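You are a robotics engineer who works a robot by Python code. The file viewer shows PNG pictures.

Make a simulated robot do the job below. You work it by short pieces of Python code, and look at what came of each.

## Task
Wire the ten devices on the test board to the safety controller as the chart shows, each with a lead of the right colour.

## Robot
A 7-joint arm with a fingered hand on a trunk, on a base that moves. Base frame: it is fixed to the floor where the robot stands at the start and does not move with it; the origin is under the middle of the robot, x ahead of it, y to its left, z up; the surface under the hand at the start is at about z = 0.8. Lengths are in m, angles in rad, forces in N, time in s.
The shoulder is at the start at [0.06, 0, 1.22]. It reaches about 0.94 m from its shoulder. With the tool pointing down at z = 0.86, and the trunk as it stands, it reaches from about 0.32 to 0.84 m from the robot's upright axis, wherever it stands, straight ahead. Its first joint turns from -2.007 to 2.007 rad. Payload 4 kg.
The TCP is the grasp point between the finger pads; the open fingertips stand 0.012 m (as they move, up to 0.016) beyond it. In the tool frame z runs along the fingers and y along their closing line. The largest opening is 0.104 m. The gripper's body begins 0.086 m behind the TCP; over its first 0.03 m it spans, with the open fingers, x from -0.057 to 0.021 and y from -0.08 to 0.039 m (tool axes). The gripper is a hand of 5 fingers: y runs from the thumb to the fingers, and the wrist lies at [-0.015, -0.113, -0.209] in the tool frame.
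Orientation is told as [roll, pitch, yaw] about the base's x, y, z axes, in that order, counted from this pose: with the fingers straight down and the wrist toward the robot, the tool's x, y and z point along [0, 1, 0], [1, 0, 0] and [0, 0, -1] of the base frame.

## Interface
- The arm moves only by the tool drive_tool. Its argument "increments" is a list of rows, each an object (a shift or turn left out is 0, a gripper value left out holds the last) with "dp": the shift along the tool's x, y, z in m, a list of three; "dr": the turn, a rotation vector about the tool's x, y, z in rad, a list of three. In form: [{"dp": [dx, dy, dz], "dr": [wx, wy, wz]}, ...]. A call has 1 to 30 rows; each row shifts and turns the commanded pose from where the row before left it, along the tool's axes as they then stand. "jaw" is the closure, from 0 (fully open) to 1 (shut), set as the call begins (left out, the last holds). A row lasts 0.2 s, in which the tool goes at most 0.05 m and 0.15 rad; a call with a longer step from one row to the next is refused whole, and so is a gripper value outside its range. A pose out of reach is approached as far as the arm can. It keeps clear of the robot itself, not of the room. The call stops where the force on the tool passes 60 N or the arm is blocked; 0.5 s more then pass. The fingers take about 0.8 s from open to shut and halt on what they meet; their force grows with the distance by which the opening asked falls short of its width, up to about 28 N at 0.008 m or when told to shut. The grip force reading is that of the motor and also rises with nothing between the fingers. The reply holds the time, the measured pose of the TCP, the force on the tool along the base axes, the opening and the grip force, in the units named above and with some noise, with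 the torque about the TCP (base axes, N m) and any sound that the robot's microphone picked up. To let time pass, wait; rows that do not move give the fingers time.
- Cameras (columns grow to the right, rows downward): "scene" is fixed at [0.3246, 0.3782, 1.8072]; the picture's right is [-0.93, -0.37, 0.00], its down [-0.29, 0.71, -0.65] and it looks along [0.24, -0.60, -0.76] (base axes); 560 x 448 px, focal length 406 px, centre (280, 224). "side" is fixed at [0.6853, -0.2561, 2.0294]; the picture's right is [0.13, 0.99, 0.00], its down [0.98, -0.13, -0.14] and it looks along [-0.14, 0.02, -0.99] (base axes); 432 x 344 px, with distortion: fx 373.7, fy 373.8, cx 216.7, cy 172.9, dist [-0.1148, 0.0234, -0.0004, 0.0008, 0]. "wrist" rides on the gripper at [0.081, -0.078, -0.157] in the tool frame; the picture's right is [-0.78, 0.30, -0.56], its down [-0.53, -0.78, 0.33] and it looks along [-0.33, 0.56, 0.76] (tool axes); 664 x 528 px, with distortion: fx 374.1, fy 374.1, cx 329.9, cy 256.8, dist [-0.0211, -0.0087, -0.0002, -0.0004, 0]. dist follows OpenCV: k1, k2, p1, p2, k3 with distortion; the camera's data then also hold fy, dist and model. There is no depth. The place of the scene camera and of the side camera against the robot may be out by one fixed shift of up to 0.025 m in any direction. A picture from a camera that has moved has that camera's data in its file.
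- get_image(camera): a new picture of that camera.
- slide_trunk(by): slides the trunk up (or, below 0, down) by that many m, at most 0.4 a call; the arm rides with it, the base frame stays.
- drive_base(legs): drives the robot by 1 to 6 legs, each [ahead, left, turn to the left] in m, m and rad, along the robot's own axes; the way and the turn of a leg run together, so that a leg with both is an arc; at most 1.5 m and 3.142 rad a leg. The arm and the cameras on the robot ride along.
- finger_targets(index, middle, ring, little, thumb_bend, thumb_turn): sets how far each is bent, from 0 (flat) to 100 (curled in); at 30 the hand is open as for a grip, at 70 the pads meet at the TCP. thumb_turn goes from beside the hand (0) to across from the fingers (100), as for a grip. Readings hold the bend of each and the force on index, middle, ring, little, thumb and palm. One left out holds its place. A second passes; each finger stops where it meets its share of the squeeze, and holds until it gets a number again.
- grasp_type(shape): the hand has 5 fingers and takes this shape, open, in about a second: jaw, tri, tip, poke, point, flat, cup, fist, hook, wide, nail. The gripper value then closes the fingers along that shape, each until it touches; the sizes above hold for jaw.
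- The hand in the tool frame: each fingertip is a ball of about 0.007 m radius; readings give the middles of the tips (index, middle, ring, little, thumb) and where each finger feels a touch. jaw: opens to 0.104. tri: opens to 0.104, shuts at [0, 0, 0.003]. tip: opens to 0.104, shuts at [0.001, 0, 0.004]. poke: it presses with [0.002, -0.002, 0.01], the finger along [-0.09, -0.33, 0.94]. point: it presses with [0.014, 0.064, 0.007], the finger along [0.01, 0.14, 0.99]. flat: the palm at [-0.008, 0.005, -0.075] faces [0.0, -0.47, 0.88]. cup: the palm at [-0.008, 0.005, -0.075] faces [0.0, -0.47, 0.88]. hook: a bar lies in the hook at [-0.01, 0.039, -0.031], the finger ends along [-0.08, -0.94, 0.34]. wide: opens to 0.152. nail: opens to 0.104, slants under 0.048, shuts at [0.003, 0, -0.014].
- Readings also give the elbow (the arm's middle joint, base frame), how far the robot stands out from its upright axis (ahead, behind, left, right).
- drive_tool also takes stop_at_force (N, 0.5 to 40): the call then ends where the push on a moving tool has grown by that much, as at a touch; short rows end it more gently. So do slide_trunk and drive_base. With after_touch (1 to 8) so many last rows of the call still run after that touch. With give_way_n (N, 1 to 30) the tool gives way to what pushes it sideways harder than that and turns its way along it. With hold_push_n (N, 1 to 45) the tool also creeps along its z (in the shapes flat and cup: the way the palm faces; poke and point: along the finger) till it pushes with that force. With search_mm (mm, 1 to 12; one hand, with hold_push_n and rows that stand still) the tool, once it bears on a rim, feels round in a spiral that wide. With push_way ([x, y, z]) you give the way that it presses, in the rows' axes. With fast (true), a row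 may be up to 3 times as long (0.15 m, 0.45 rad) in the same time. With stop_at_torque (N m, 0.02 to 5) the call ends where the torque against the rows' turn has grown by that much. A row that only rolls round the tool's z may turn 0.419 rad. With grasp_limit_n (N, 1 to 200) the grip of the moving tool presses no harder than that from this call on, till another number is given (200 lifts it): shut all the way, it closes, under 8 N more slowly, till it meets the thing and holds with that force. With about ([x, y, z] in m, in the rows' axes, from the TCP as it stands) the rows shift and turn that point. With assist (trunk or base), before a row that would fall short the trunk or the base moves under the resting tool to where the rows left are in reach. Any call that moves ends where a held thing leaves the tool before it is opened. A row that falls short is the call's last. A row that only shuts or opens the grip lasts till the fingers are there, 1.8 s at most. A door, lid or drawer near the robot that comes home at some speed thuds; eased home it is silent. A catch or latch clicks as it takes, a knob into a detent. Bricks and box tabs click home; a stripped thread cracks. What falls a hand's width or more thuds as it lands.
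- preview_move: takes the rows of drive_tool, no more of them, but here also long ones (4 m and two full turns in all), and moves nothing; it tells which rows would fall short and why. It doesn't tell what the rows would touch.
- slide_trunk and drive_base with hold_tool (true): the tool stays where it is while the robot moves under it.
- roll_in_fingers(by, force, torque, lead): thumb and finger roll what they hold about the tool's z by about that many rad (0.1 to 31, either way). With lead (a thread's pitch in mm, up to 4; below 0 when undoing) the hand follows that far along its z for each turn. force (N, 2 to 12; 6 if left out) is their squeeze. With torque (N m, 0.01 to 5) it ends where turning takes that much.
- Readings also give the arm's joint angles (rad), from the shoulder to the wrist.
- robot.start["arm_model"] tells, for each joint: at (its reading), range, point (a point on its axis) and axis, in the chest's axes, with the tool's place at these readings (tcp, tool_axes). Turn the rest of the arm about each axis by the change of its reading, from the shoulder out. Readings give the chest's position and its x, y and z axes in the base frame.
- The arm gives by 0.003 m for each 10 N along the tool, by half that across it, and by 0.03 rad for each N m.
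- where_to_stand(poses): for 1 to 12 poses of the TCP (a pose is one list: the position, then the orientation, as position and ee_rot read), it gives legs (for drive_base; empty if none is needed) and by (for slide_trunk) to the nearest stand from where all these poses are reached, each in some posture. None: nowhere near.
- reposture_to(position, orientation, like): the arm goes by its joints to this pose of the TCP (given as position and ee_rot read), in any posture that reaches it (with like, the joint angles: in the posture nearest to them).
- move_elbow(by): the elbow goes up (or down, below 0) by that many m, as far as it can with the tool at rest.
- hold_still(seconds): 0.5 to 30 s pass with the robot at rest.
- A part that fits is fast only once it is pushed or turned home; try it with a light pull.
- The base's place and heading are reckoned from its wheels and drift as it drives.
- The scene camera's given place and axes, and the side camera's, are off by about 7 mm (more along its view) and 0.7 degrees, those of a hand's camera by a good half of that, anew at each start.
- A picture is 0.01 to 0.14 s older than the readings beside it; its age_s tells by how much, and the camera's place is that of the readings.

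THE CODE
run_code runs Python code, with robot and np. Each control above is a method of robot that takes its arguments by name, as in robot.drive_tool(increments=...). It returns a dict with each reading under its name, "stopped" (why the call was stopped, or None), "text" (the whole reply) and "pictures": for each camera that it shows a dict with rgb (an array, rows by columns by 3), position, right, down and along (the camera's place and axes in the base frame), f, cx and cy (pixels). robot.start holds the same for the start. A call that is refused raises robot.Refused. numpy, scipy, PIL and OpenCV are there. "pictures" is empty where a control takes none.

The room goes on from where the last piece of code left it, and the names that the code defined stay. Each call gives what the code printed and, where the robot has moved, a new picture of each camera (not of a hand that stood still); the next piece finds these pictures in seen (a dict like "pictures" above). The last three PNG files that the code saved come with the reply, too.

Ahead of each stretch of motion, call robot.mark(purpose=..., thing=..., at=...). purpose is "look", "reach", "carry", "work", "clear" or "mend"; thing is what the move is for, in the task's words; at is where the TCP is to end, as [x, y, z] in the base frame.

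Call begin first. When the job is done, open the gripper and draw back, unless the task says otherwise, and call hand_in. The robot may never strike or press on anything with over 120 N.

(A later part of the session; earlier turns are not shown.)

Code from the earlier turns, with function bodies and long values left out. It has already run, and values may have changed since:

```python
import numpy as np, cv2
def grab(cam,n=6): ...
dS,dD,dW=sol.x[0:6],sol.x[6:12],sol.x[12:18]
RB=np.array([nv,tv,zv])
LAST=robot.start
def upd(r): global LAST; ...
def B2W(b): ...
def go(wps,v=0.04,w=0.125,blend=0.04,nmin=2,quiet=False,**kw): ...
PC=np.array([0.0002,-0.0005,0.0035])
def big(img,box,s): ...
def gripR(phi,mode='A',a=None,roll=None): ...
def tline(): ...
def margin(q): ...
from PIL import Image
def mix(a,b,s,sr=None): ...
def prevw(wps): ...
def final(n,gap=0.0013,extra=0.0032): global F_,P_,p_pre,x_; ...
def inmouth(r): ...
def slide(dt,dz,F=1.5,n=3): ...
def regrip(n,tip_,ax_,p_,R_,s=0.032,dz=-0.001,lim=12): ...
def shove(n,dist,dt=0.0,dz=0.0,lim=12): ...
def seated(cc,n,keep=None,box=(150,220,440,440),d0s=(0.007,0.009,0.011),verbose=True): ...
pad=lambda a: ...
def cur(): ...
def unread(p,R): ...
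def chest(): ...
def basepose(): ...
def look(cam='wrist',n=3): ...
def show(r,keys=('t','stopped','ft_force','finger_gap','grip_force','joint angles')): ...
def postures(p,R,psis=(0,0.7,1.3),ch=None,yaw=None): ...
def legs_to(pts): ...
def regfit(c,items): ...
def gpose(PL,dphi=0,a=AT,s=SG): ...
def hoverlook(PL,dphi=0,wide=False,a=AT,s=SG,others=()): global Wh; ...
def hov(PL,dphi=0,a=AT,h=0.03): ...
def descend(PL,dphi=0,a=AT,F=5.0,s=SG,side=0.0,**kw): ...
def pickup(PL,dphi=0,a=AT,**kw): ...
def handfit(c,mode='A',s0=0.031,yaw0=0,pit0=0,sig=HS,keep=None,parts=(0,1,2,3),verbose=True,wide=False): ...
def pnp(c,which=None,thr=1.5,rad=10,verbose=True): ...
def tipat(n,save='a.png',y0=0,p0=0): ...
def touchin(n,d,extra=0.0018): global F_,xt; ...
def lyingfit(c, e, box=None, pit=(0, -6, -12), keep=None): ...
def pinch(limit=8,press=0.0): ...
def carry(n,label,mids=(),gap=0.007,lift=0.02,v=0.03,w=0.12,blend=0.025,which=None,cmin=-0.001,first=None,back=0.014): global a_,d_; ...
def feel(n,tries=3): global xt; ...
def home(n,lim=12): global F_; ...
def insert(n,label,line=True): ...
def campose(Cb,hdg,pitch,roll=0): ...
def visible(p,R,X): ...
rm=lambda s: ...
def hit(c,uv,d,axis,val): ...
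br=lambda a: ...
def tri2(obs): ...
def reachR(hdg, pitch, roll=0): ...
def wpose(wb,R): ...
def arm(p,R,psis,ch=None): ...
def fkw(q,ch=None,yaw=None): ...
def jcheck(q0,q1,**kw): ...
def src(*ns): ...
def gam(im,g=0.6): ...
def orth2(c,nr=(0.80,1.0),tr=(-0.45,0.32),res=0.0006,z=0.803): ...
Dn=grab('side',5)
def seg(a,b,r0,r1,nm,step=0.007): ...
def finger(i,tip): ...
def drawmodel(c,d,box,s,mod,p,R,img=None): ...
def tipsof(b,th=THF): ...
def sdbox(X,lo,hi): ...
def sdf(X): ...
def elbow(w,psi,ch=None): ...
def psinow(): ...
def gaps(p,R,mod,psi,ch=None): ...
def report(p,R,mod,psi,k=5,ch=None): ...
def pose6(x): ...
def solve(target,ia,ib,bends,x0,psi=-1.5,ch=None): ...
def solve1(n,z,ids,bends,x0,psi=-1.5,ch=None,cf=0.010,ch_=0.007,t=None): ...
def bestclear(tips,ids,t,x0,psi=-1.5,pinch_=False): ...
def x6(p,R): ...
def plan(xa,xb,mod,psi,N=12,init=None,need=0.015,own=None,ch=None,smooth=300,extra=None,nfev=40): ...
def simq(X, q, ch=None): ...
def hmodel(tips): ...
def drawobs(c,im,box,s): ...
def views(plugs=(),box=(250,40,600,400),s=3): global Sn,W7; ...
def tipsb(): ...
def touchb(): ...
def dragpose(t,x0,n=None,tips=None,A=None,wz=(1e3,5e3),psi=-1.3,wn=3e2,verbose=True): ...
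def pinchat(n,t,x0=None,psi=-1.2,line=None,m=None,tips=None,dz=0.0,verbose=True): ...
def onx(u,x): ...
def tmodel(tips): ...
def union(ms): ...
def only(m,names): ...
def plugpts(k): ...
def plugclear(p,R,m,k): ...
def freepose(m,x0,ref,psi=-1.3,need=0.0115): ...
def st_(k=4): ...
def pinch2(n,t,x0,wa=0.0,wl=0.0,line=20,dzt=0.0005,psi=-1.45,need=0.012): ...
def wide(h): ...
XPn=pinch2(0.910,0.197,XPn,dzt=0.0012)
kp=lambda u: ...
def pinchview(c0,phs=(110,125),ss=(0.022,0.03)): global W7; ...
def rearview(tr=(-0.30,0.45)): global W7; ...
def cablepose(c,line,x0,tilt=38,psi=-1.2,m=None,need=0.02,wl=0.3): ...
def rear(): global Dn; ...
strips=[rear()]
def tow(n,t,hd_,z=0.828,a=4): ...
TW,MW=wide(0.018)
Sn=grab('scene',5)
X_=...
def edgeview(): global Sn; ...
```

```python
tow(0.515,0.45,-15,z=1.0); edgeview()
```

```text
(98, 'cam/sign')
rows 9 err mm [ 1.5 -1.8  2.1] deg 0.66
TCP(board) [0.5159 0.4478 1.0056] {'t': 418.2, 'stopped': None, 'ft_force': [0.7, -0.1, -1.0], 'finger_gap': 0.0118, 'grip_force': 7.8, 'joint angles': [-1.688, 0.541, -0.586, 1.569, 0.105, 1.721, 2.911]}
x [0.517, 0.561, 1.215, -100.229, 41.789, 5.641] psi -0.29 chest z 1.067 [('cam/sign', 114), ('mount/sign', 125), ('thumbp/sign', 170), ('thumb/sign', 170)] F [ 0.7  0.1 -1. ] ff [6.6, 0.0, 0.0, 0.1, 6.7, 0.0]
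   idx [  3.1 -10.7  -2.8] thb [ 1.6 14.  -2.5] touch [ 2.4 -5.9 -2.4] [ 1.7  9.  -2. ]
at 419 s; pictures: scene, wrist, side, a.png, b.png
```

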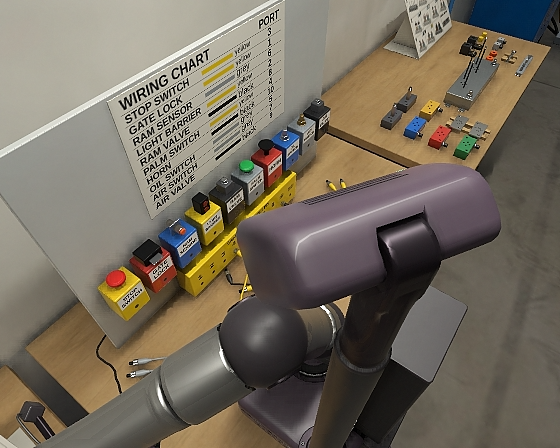

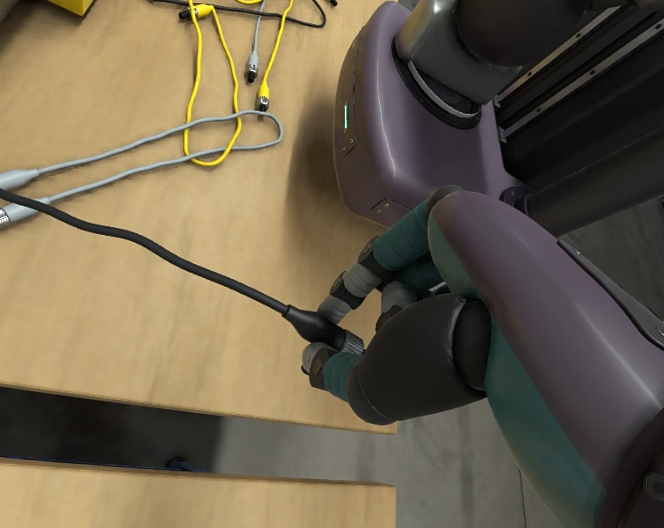

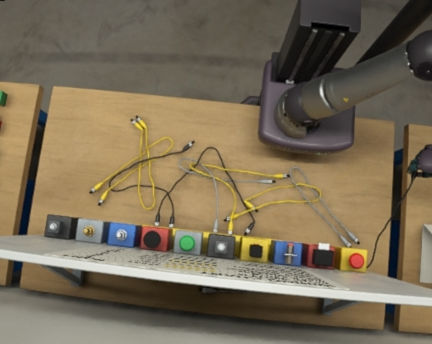

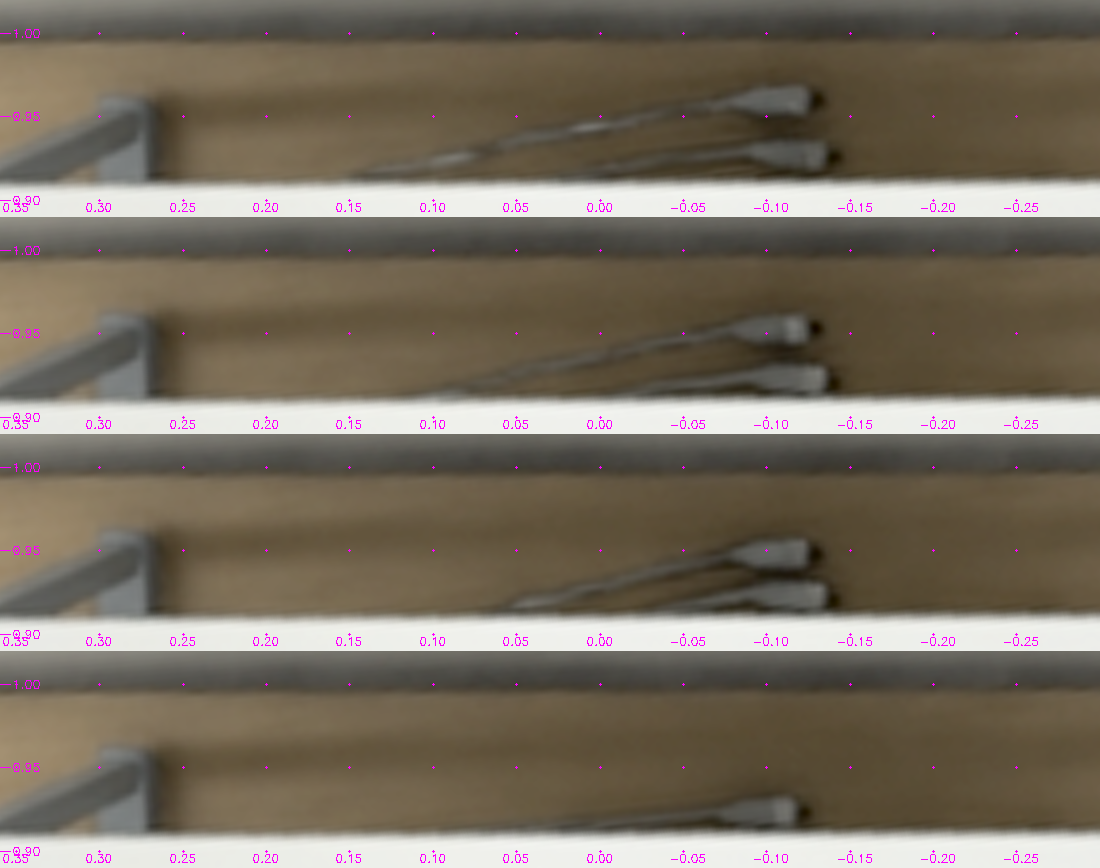

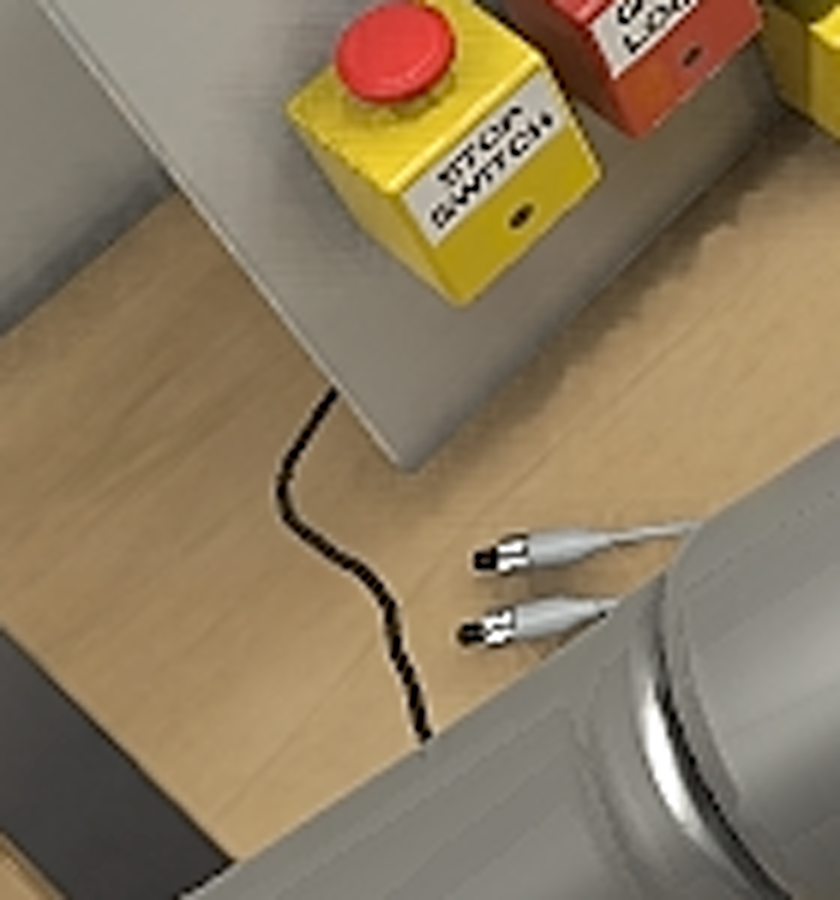

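```python
tow(0.45,0.46,-8,z=0.99); edgeview()
```

```text
(142, 'cam/sign')
rows 8 err mm [16.5 -1.8  1. ] deg 1.96
TCP(board) [0.466  0.4578 0.9945] {'t': 420.7, 'stopped': None, 'ft_force': [0.6, -0.1, 0.0], 'finger_gap': 0.013, 'grip_force': 8.0, 'joint angles': [-1.74, 0.522, -0.468, 1.595, 0.087, 1.703, 3.004]}
x [0.456, 0.573, 1.203, -95.214, 41.3, 6.126] psi -0.23 chest z 1.065 [('cam/sign', 166), ('mount/sign', 177), ('index_tip/table', 183), ('thumb/table', 186)] F [0.6 0.  0. ] ff [7.1, 0.0, 0.0, 0.0, 6.9, 0.0]
   idx [  3.1 -10.7  -2.8] thb [ 1.  14.7 -1.9] touch [ 2.9 -6.3 -1.6] [ 1.7  7.9 -2.8]
at 421 s; pictures: scene, wrist, side, a.png, b.png
```

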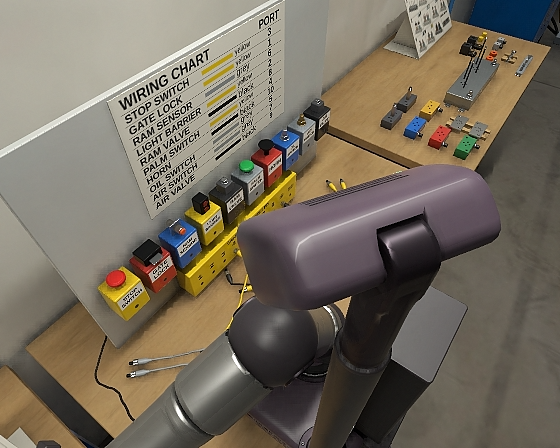

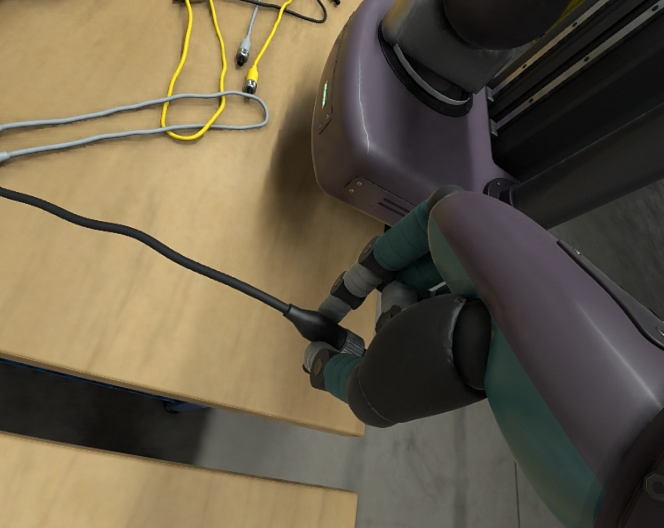

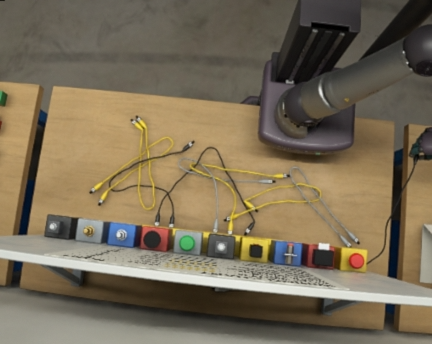

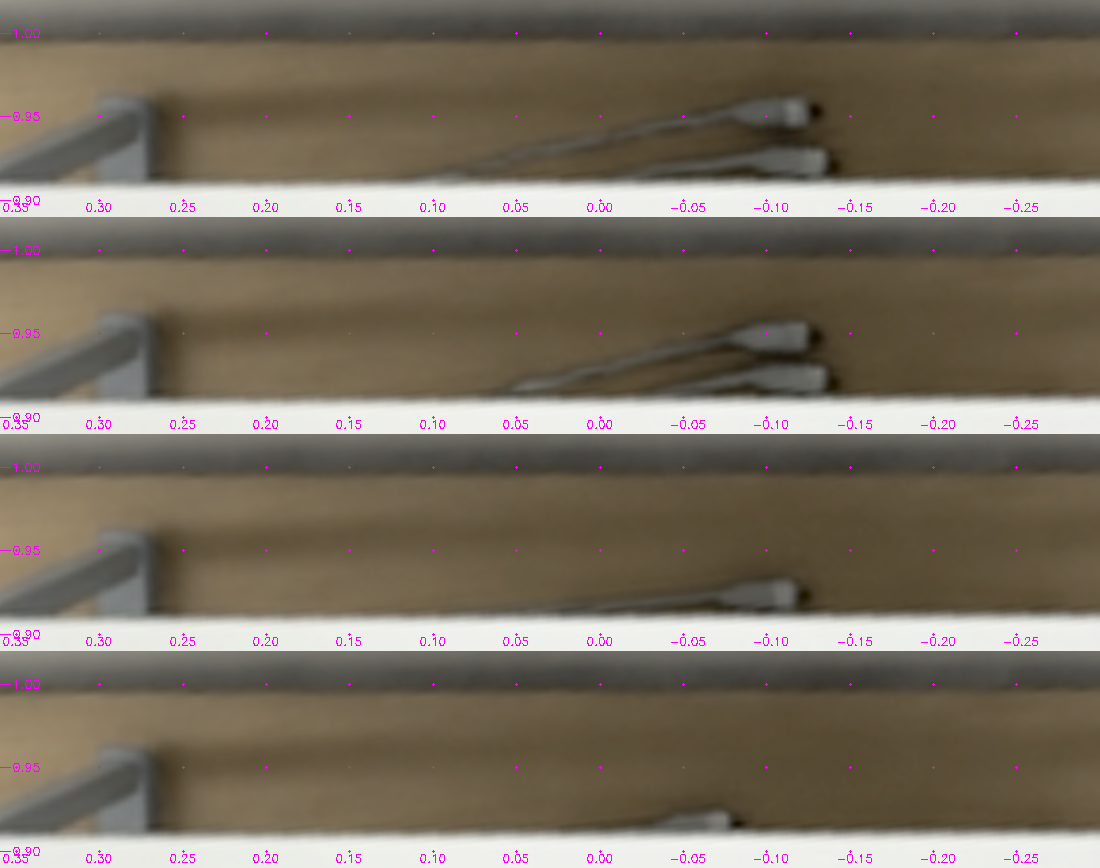

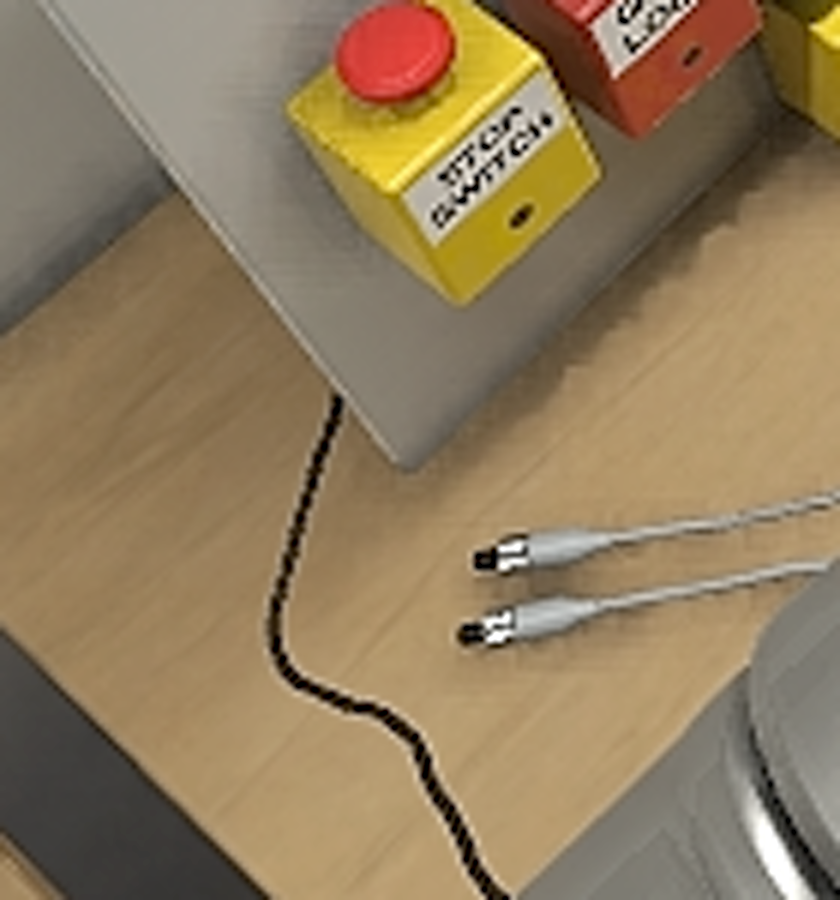

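```python
CHW,YW=chest()
R=gripR(-12,'A',-25); tg=(B2W((0.55,0.455,1.14)),R); tg2=(B2W((0.54,0.46,1.19)),R); tg3=(B2W((0.50,0.47,1.24)),R)
for q_,s_ in simq([x6(*w) for w in (mix(cur(),tg,0.5),tg,tg2,tg3)],np.array(LAST['joint angles'])): print(q_.round(2),round(s_,2))
r=prevw([tg,tg2,tg3])
if 'every row' in r['text']: tow(0.55,0.455,-12,z=1.135,a=-25); edgeview()
```

```text
[-1.53  0.48 -0.49  1.44  0.16  1.94  2.73] -0.24
[-1.31  0.53 -0.49  1.18  0.26  2.24  2.5 ] -0.27
[-1.32  0.52 -0.49  1.05  0.29  2.37  2.55] -0.28
[-1.38  0.5  -0.49  0.93  0.39  2.5   2.71] -0.29
would fall short: row 1, 2, 3 (row 1: joint 6 at its end (1 is at the shoulder); short by 0.058 m and 0.175 rad; the last pose is in reach with the trunk moved by 0.2 m; with assist the robot looks for a place from which the rows are in reach)
at 421 s; pictures: scene, wrist, side
```

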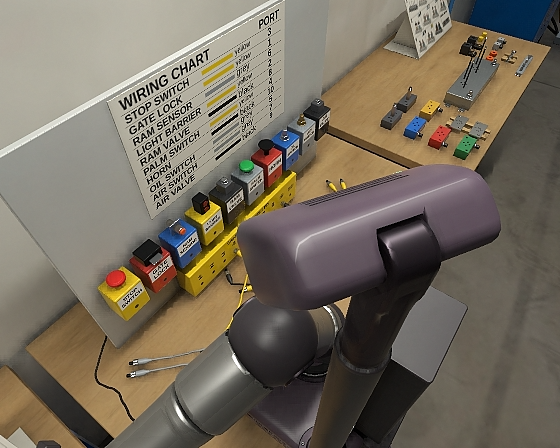

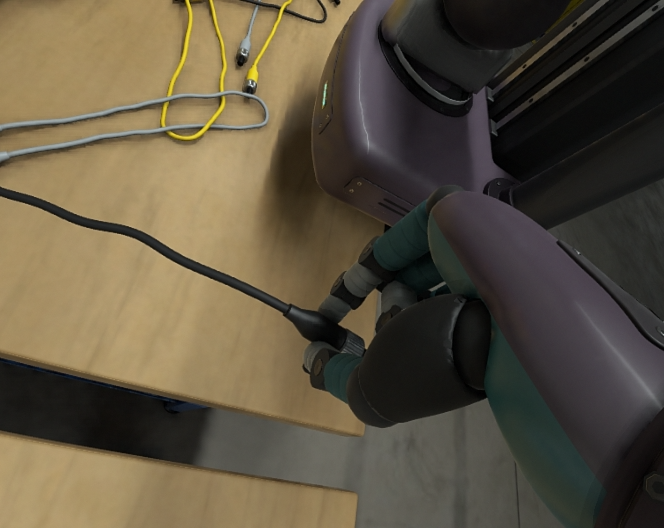

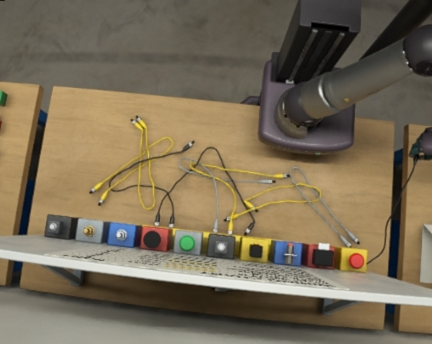

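```python
r=go([(B2W((0.545,0.455,0.99)),gripR(-12,'A',-8))],v=0.02,w=0.08); tline()
r=upd(robot.slide_trunk(by=0.15)); show(r); tline(); CHW,YW=chest()
strips.append(rear()); Image.fromarray(np.vstack(strips[-3:])).save('a.png'); edgeview()
```

```text
rows 6 err mm [-0.6 -0.9  0.5] deg 0.16
TCP(board) [0.5444 0.4541 0.9905] {'t': 422.6, 'stopped': None, 'ft_force': [0.0, 0.4, -0.6], 'finger_gap': 0.013, 'grip_force': 7.8, 'joint angles': [-1.47, 0.593, -0.478, 1.499, 0.143, 1.749, 2.686]}
   idx [  3.1 -10.7  -2.8] thb [ 1.  14.7 -1.9] touch [ 2.8 -5.8 -1.6] [ 2.2  7.4 -2.3]
TCP(board) [0.5456 0.4539 1.14  ] {'t': 424.9, 'stopped': None, 'ft_force': [-0.1, -1.4, -0.4], 'finger_gap': 0.013, 'grip_force': 8.6, 'joint angles': [-1.473, 0.595, -0.482, 1.501, 0.145, 1.745, 2.686]}
   idx [  3.1 -10.7  -2.8] thb [ 1.  14.7 -1.9] touch [ 1.9 -6.3 -1.5] [ 1.5  8.3 -2.3]
at 426 s; pictures: scene, wrist, side, a.png, b.png
```

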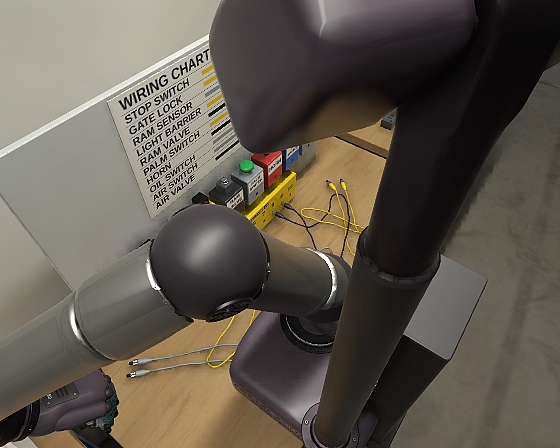

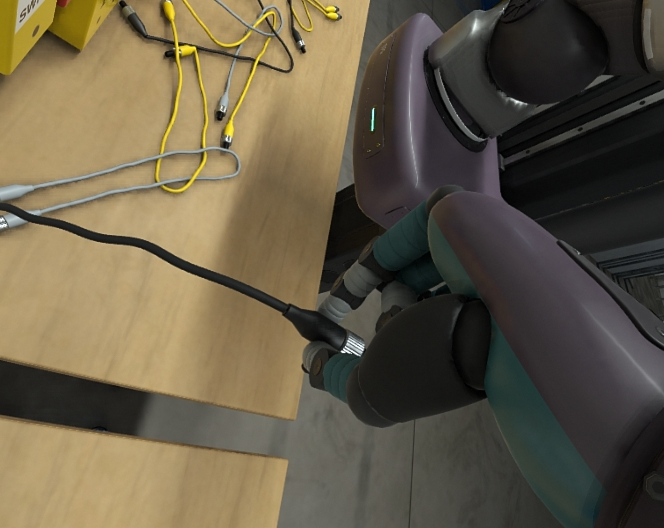

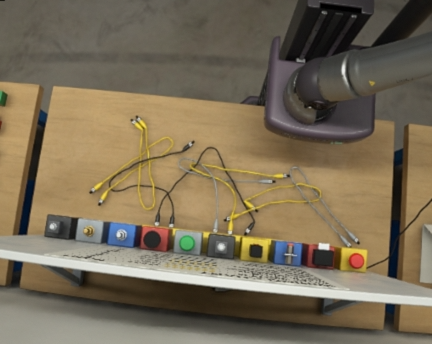

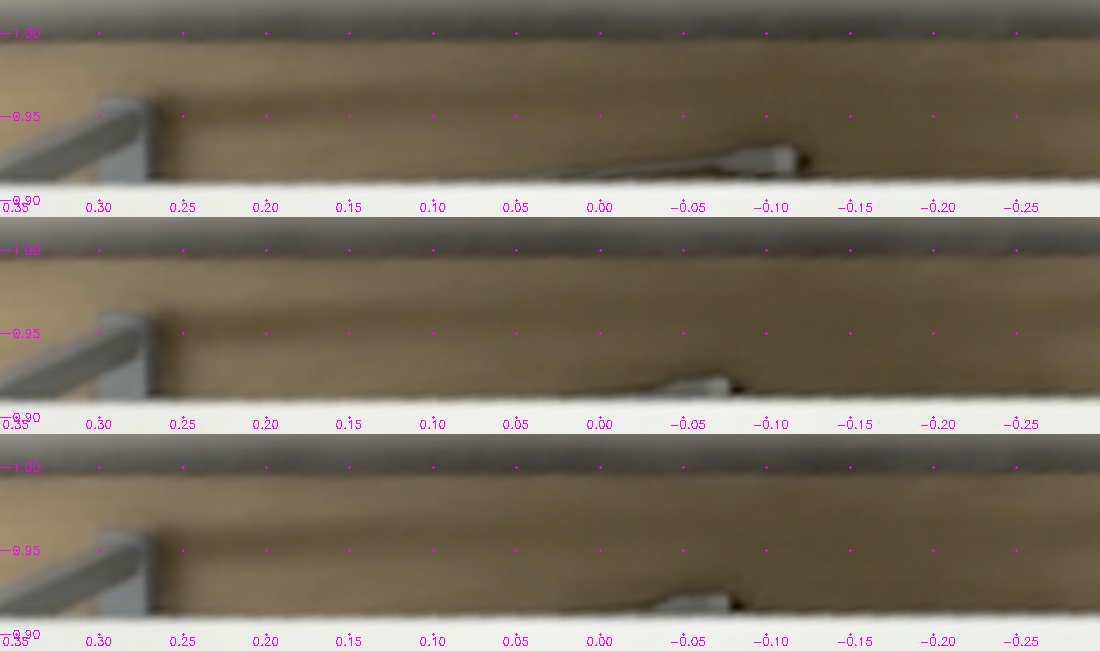

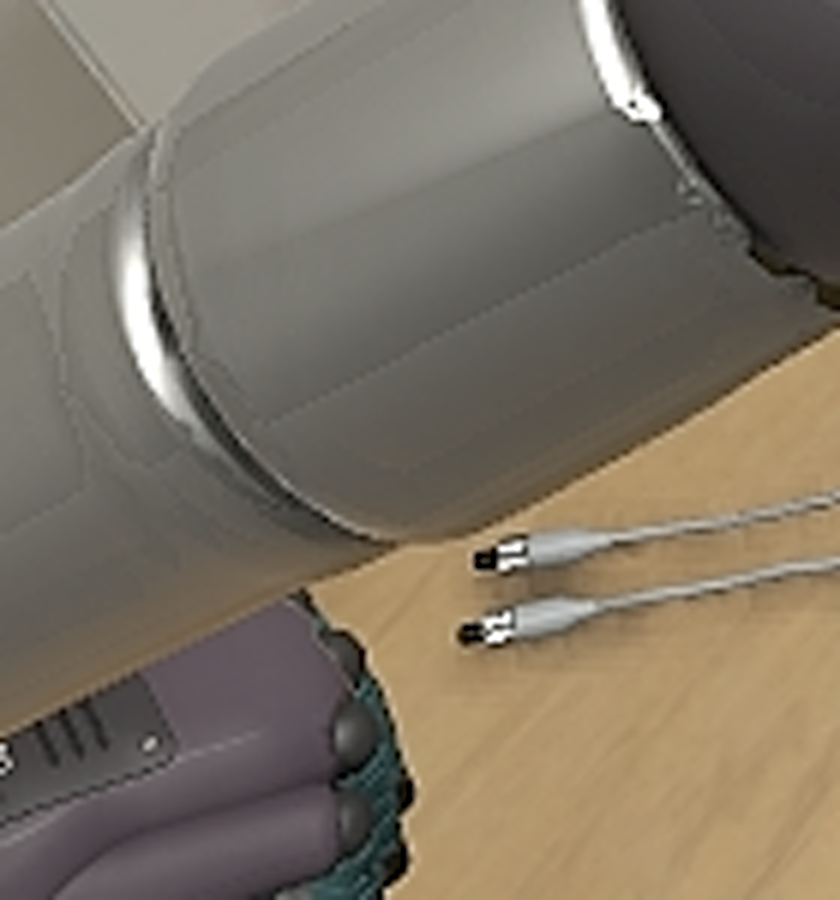

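```python
tow(0.505,0.455,-10,z=1.175,a=-8); Image.fromarray(gam(big(Dn['rgb'],(300,200,432,330),7),0.8)).save('b.png')
```

```text
(184, 'cam/sign')
rows 7 err mm [-0.8  0.7  0. ] deg 0.17
TCP(board) [0.5044 0.4552 1.1785] {'t': 428.9, 'stopped': None, 'ft_force': [0.0, 0.0, -0.6], 'finger_gap': 0.013, 'grip_force': 8.0, 'joint angles': [-1.555, 0.503, -0.466, 1.508, 0.138, 1.826, 2.761]}
x [0.538, 0.562, 1.389, -105.664, 41.212, -9.671] psi -0.22 chest z 1.214 [('cam/sign', 206), ('mount/sign', 217), ('flange/sign', 220), ('thenar/sign', 221)] F [ 0.   0.  -0.6] ff [6.7, 0.0, 0.0, 0.0, 6.8, 0.0]
   idx [  3.1 -10.7  -2.8] thb [ 1.  14.7 -1.9] touch [ 3.4 -6.  -2.2] [ 1.7  8.8 -2.2]
at 429 s; pictures: scene, wrist, side, a.png, b.png
```

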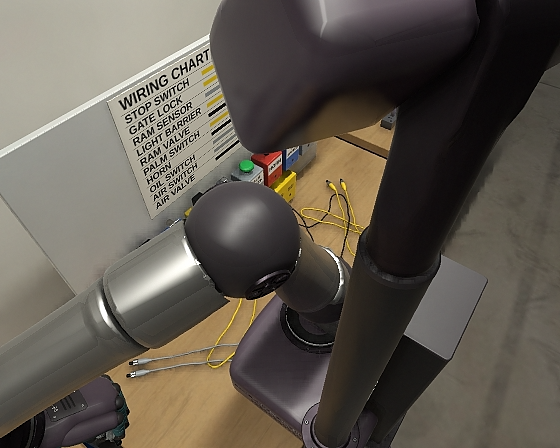

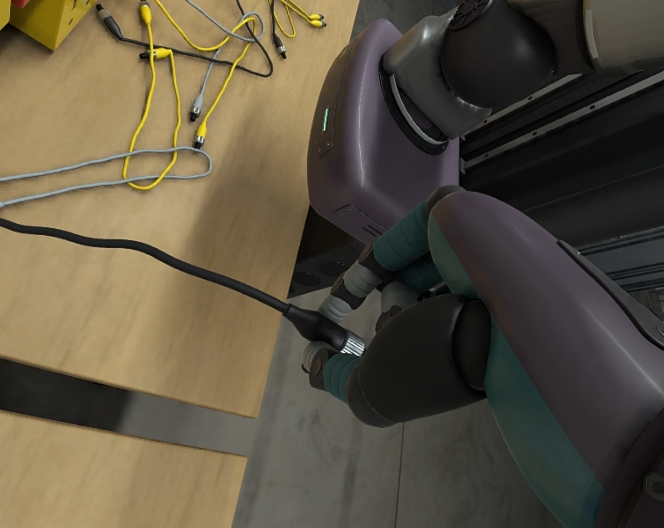

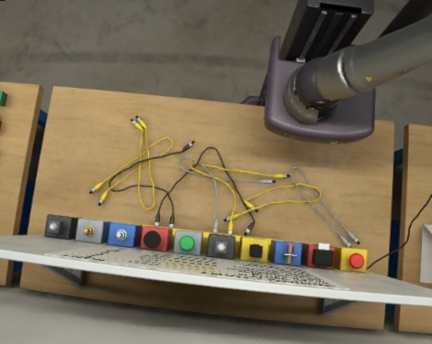

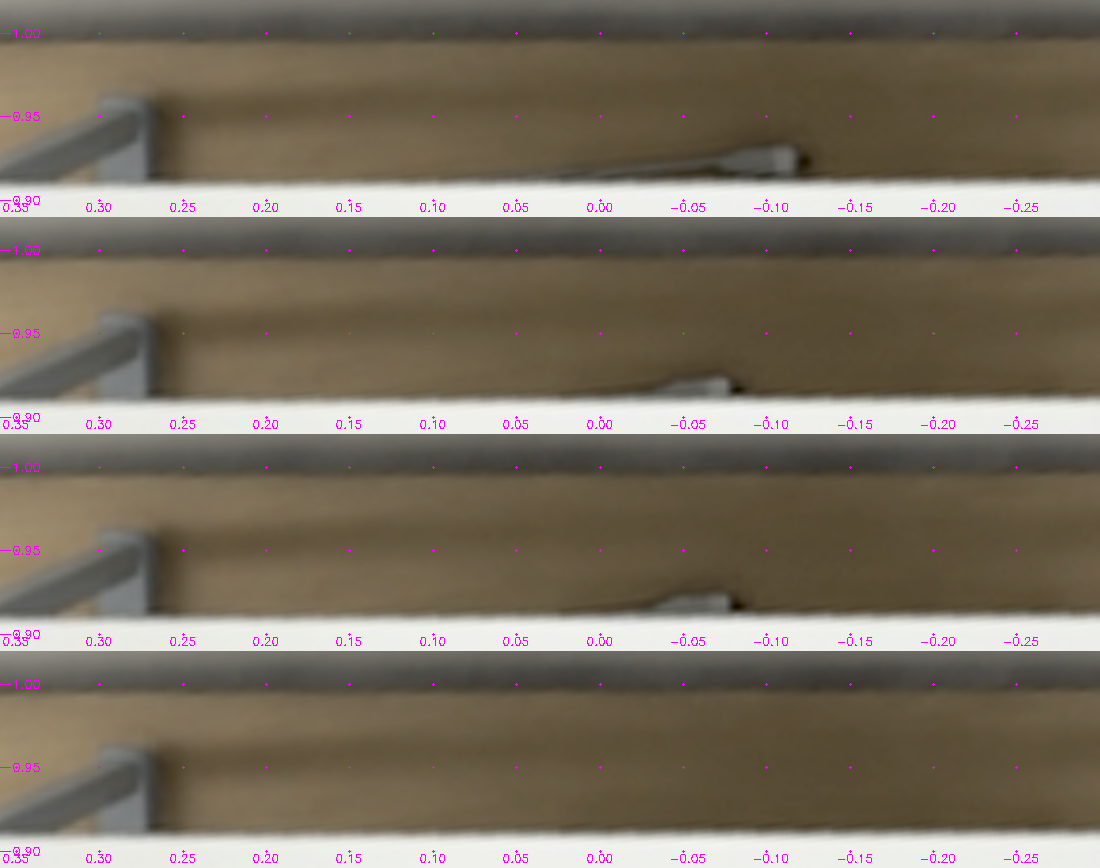

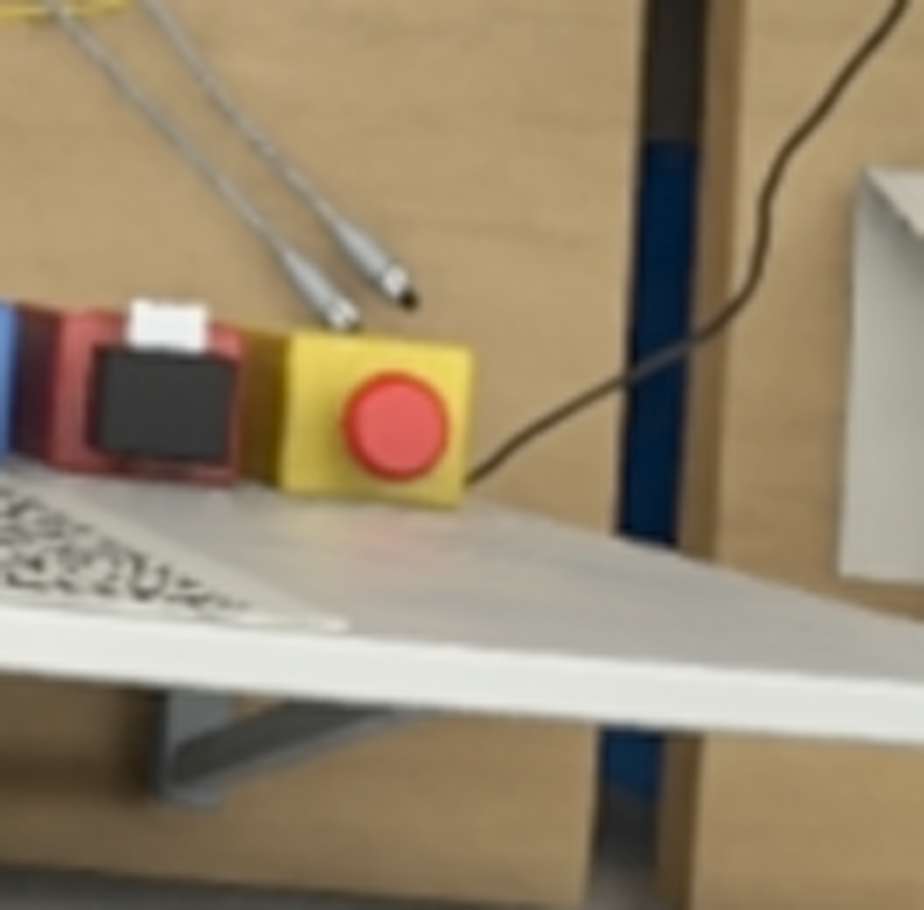

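```python
print('black at the edge',hit(Dn,(300+468/7,200+483/7),dD,0,0.805),hit(Dn,(300+468/7,200+483/7),dD,1,0.346))
tow(0.435,0.44,-3,z=1.165,a=-10); Image.fromarray(gam(big(Dn['rgb'],(300,200,432,330),7),0.8)).save('b.png')
```

```text
black at the edge [0.805 0.401 0.815] [0.796 0.346 0.951]
(206, 'cam/sign')
rows 8 err mm [ 0.9 -1.3  1. ] deg 0.18
TCP(board) [0.4363 0.4381 1.1695] {'t': 431.7, 'stopped': None, 'ft_force': [0.7, -0.9, -0.5], 'finger_gap': 0.0129, 'grip_force': 8.2, 'joint angles': [-1.676, 0.415, -0.394, 1.648, 0.141, 1.765, 2.8]}
x [0.464, 0.548, 1.38, -100.329, 41.135, -12.57] psi -0.16 chest z 1.215 [('cam/sign', 214), ('mount/sign', 225), ('wrist/sign', 281), ('cam/board', 282)] F [ 0.9 -0.7 -0.5] ff [7.0, 0.0, 0.0, 0.0, 6.8, 0.1]
   idx [  3.1 -10.7  -2.8] thb [-0.8 14.2 -2.4] touch [ 1.9 -5.7 -1.6] [ 1.2  7.9 -3. ]
at 432 s; pictures: scene, wrist, side, a.png, b.png
```

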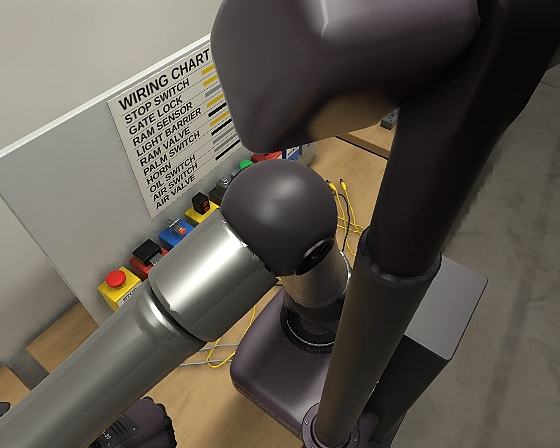

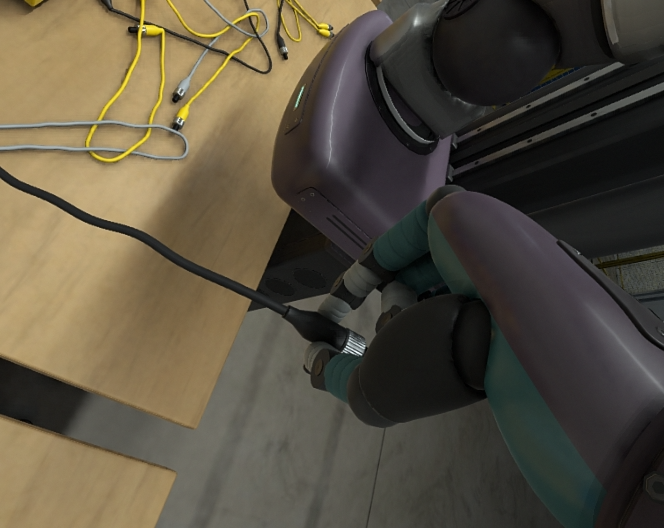

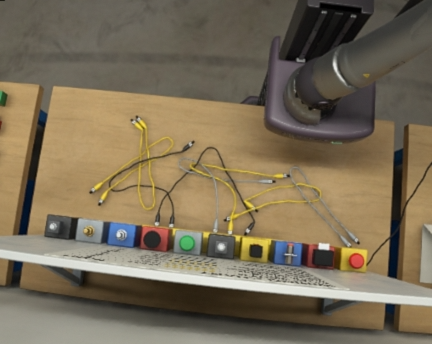

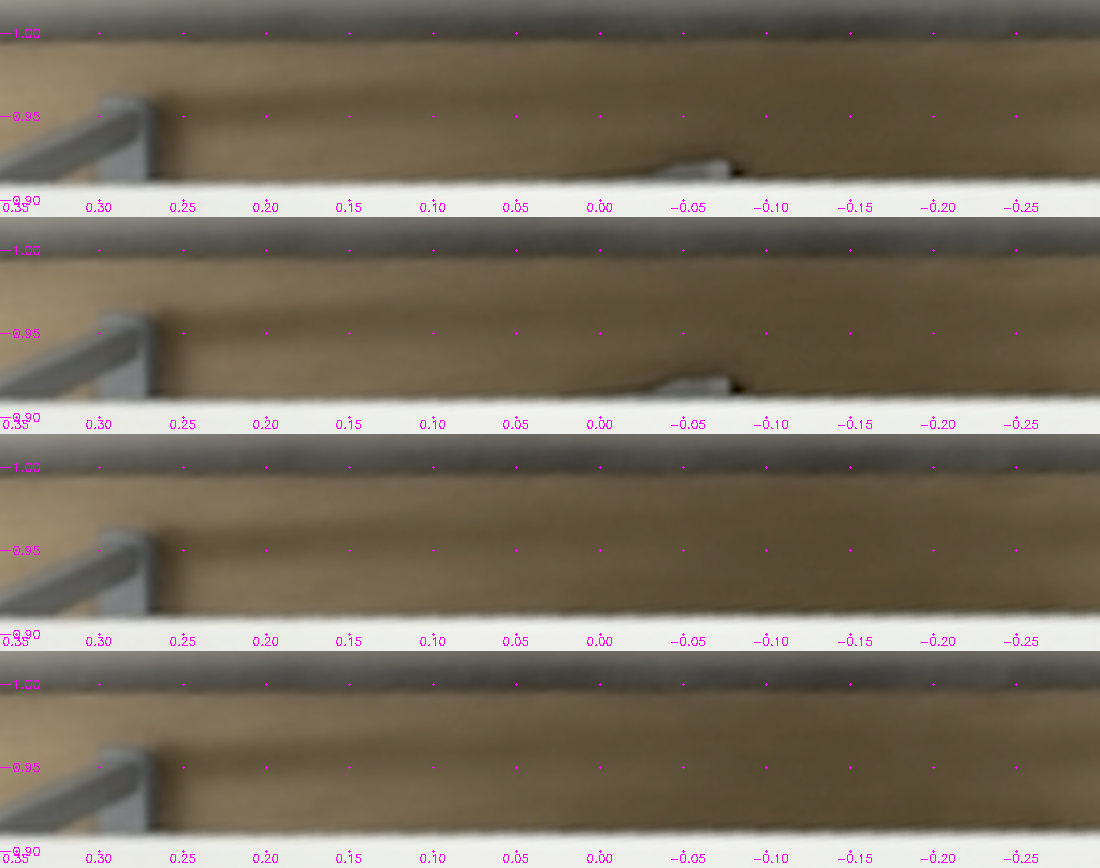

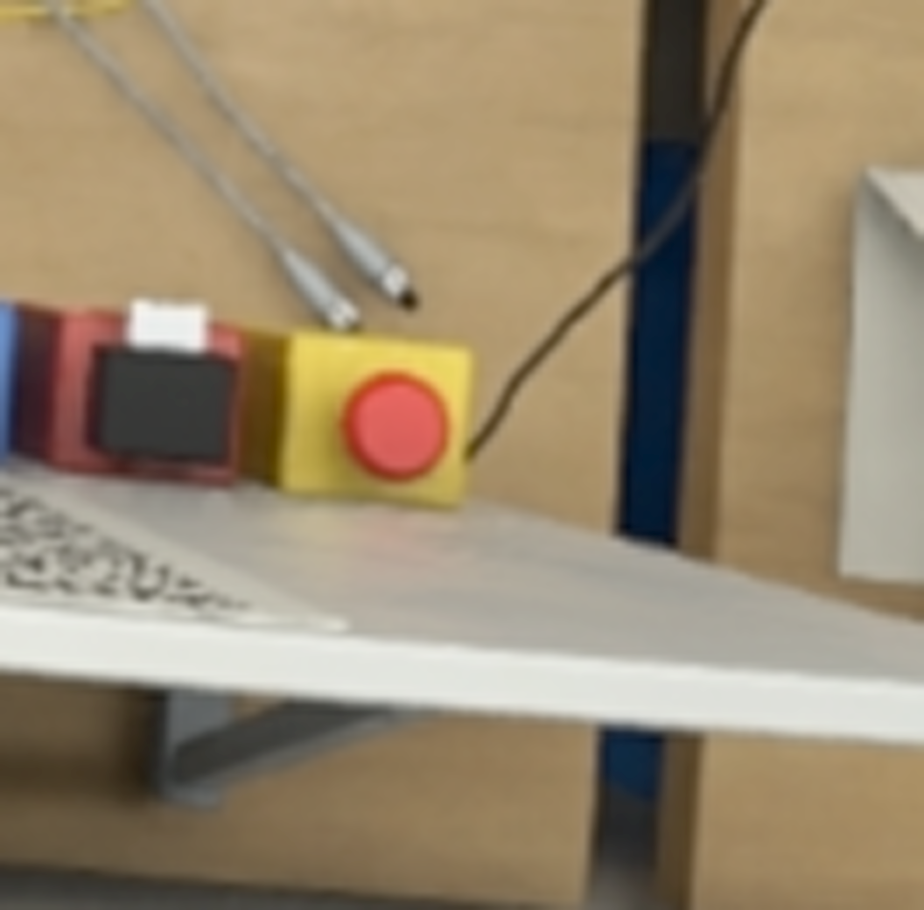

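```python
CHW,YW=chest()
for c,h,a in (((0.34,0.46,1.10),0,-18),((0.33,0.50,1.05),-5,-22),((0.28,0.50,1.02),0,-25),((0.36,0.52,1.08),-10,-20)):
    R=gripR(h,'A',a); tg=(B2W(c),R); print(c,'dist %.3f'%np.linalg.norm(np.array(c)-[0.81,0.346,0.86]),[(q_.round(2).tolist(),round(s_,2)) for q_,s_ in simq([x6(*mix(cur(),tg,0.5)),x6(*tg)],np.array(LAST['joint angles']))][-1]); r=prevw([tg])
print('now %.3f'%np.linalg.norm(RB@cur()[0]-[0.81,0.346,0.86]))
```

```text
(0.34, 0.46, 1.1) dist 0.540 ([-1.75, 0.56, -0.29, 1.67, 0.33, 1.62, 2.82], np.float64(-0.15))
every row is in reach

(0.33, 0.5, 1.05) dist 0.539 ([-1.69, 0.73, -0.26, 1.56, 0.45, 1.57, 2.8], np.float64(-0.17))
every row is in reach

(0.28, 0.5, 1.02) dist 0.575 ([-1.74, 0.8, -0.2, 1.55, 0.48, 1.52, 2.77], np.float64(-0.14))
every row is in reach

(0.36, 0.52, 1.08) dist 0.530 ([-1.65, 0.72, -0.3, 1.48, 0.45, 1.66, 2.86], np.float64(-0.2))
every row is in reach

now 0.494
at 432 s; pictures: scene, wrist, side
```

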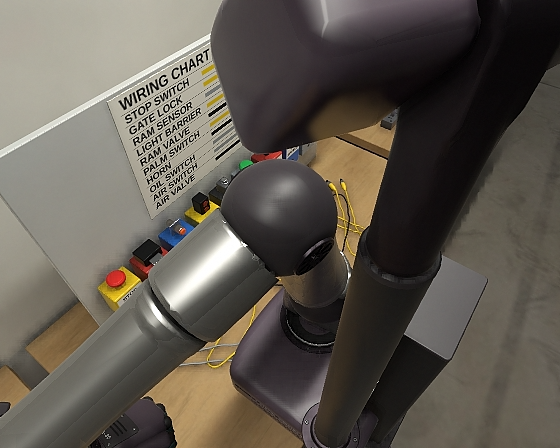

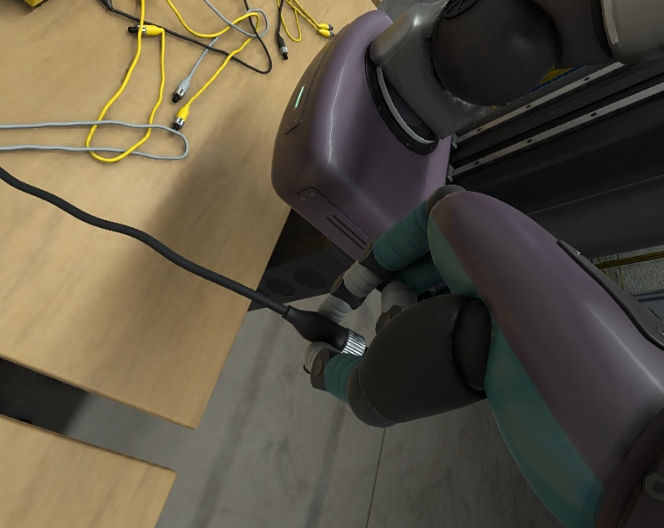

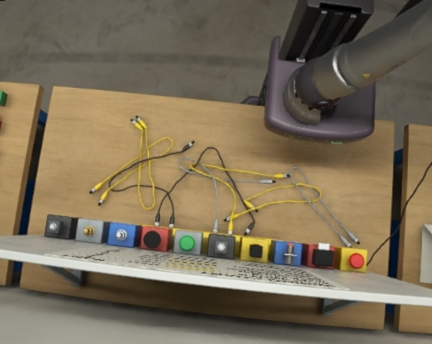

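```python
tow(0.285,0.52,-3,z=1.02,a=-24); edgeview(); Image.fromarray(gam(big(Dn['rgb'],(300,200,432,330),7),0.8)).save('a.png')
```

```text
(212, 'index_tip/table')
rows 21 err mm [-2.6  0.6  0.7] deg 0.31
TCP(board) [0.2836 0.52   1.024 ] {'t': 436.3, 'stopped': None, 'ft_force': [0.0, 1.0, 0.3], 'finger_gap': 0.0044, 'grip_force': 7.4, 'joint angles': [-1.745, 0.822, -0.222, 1.487, 0.501, 1.545, 2.819]}
x [0.36, 0.627, 1.223, -111.284, 38.15, -29.958] psi -0.16 chest z 1.214 [('index_tip/table', 213), ('thumb/table', 215), ('index/table', 226), ('thumbp/table', 230)] F [-0.2  1.   0.3] ff [7.0, 0.0, 0.0, 0.1, 7.0, 0.0]
   idx [ 3.5 -8.  -1.5] thb [ 0.7 10.5 -2.5] touch [ 3.7 -5.9 -2. ] [ 1.8  7.9 -1.6]
at 437 s; pictures: scene, wrist, side, b.png, a.png
```

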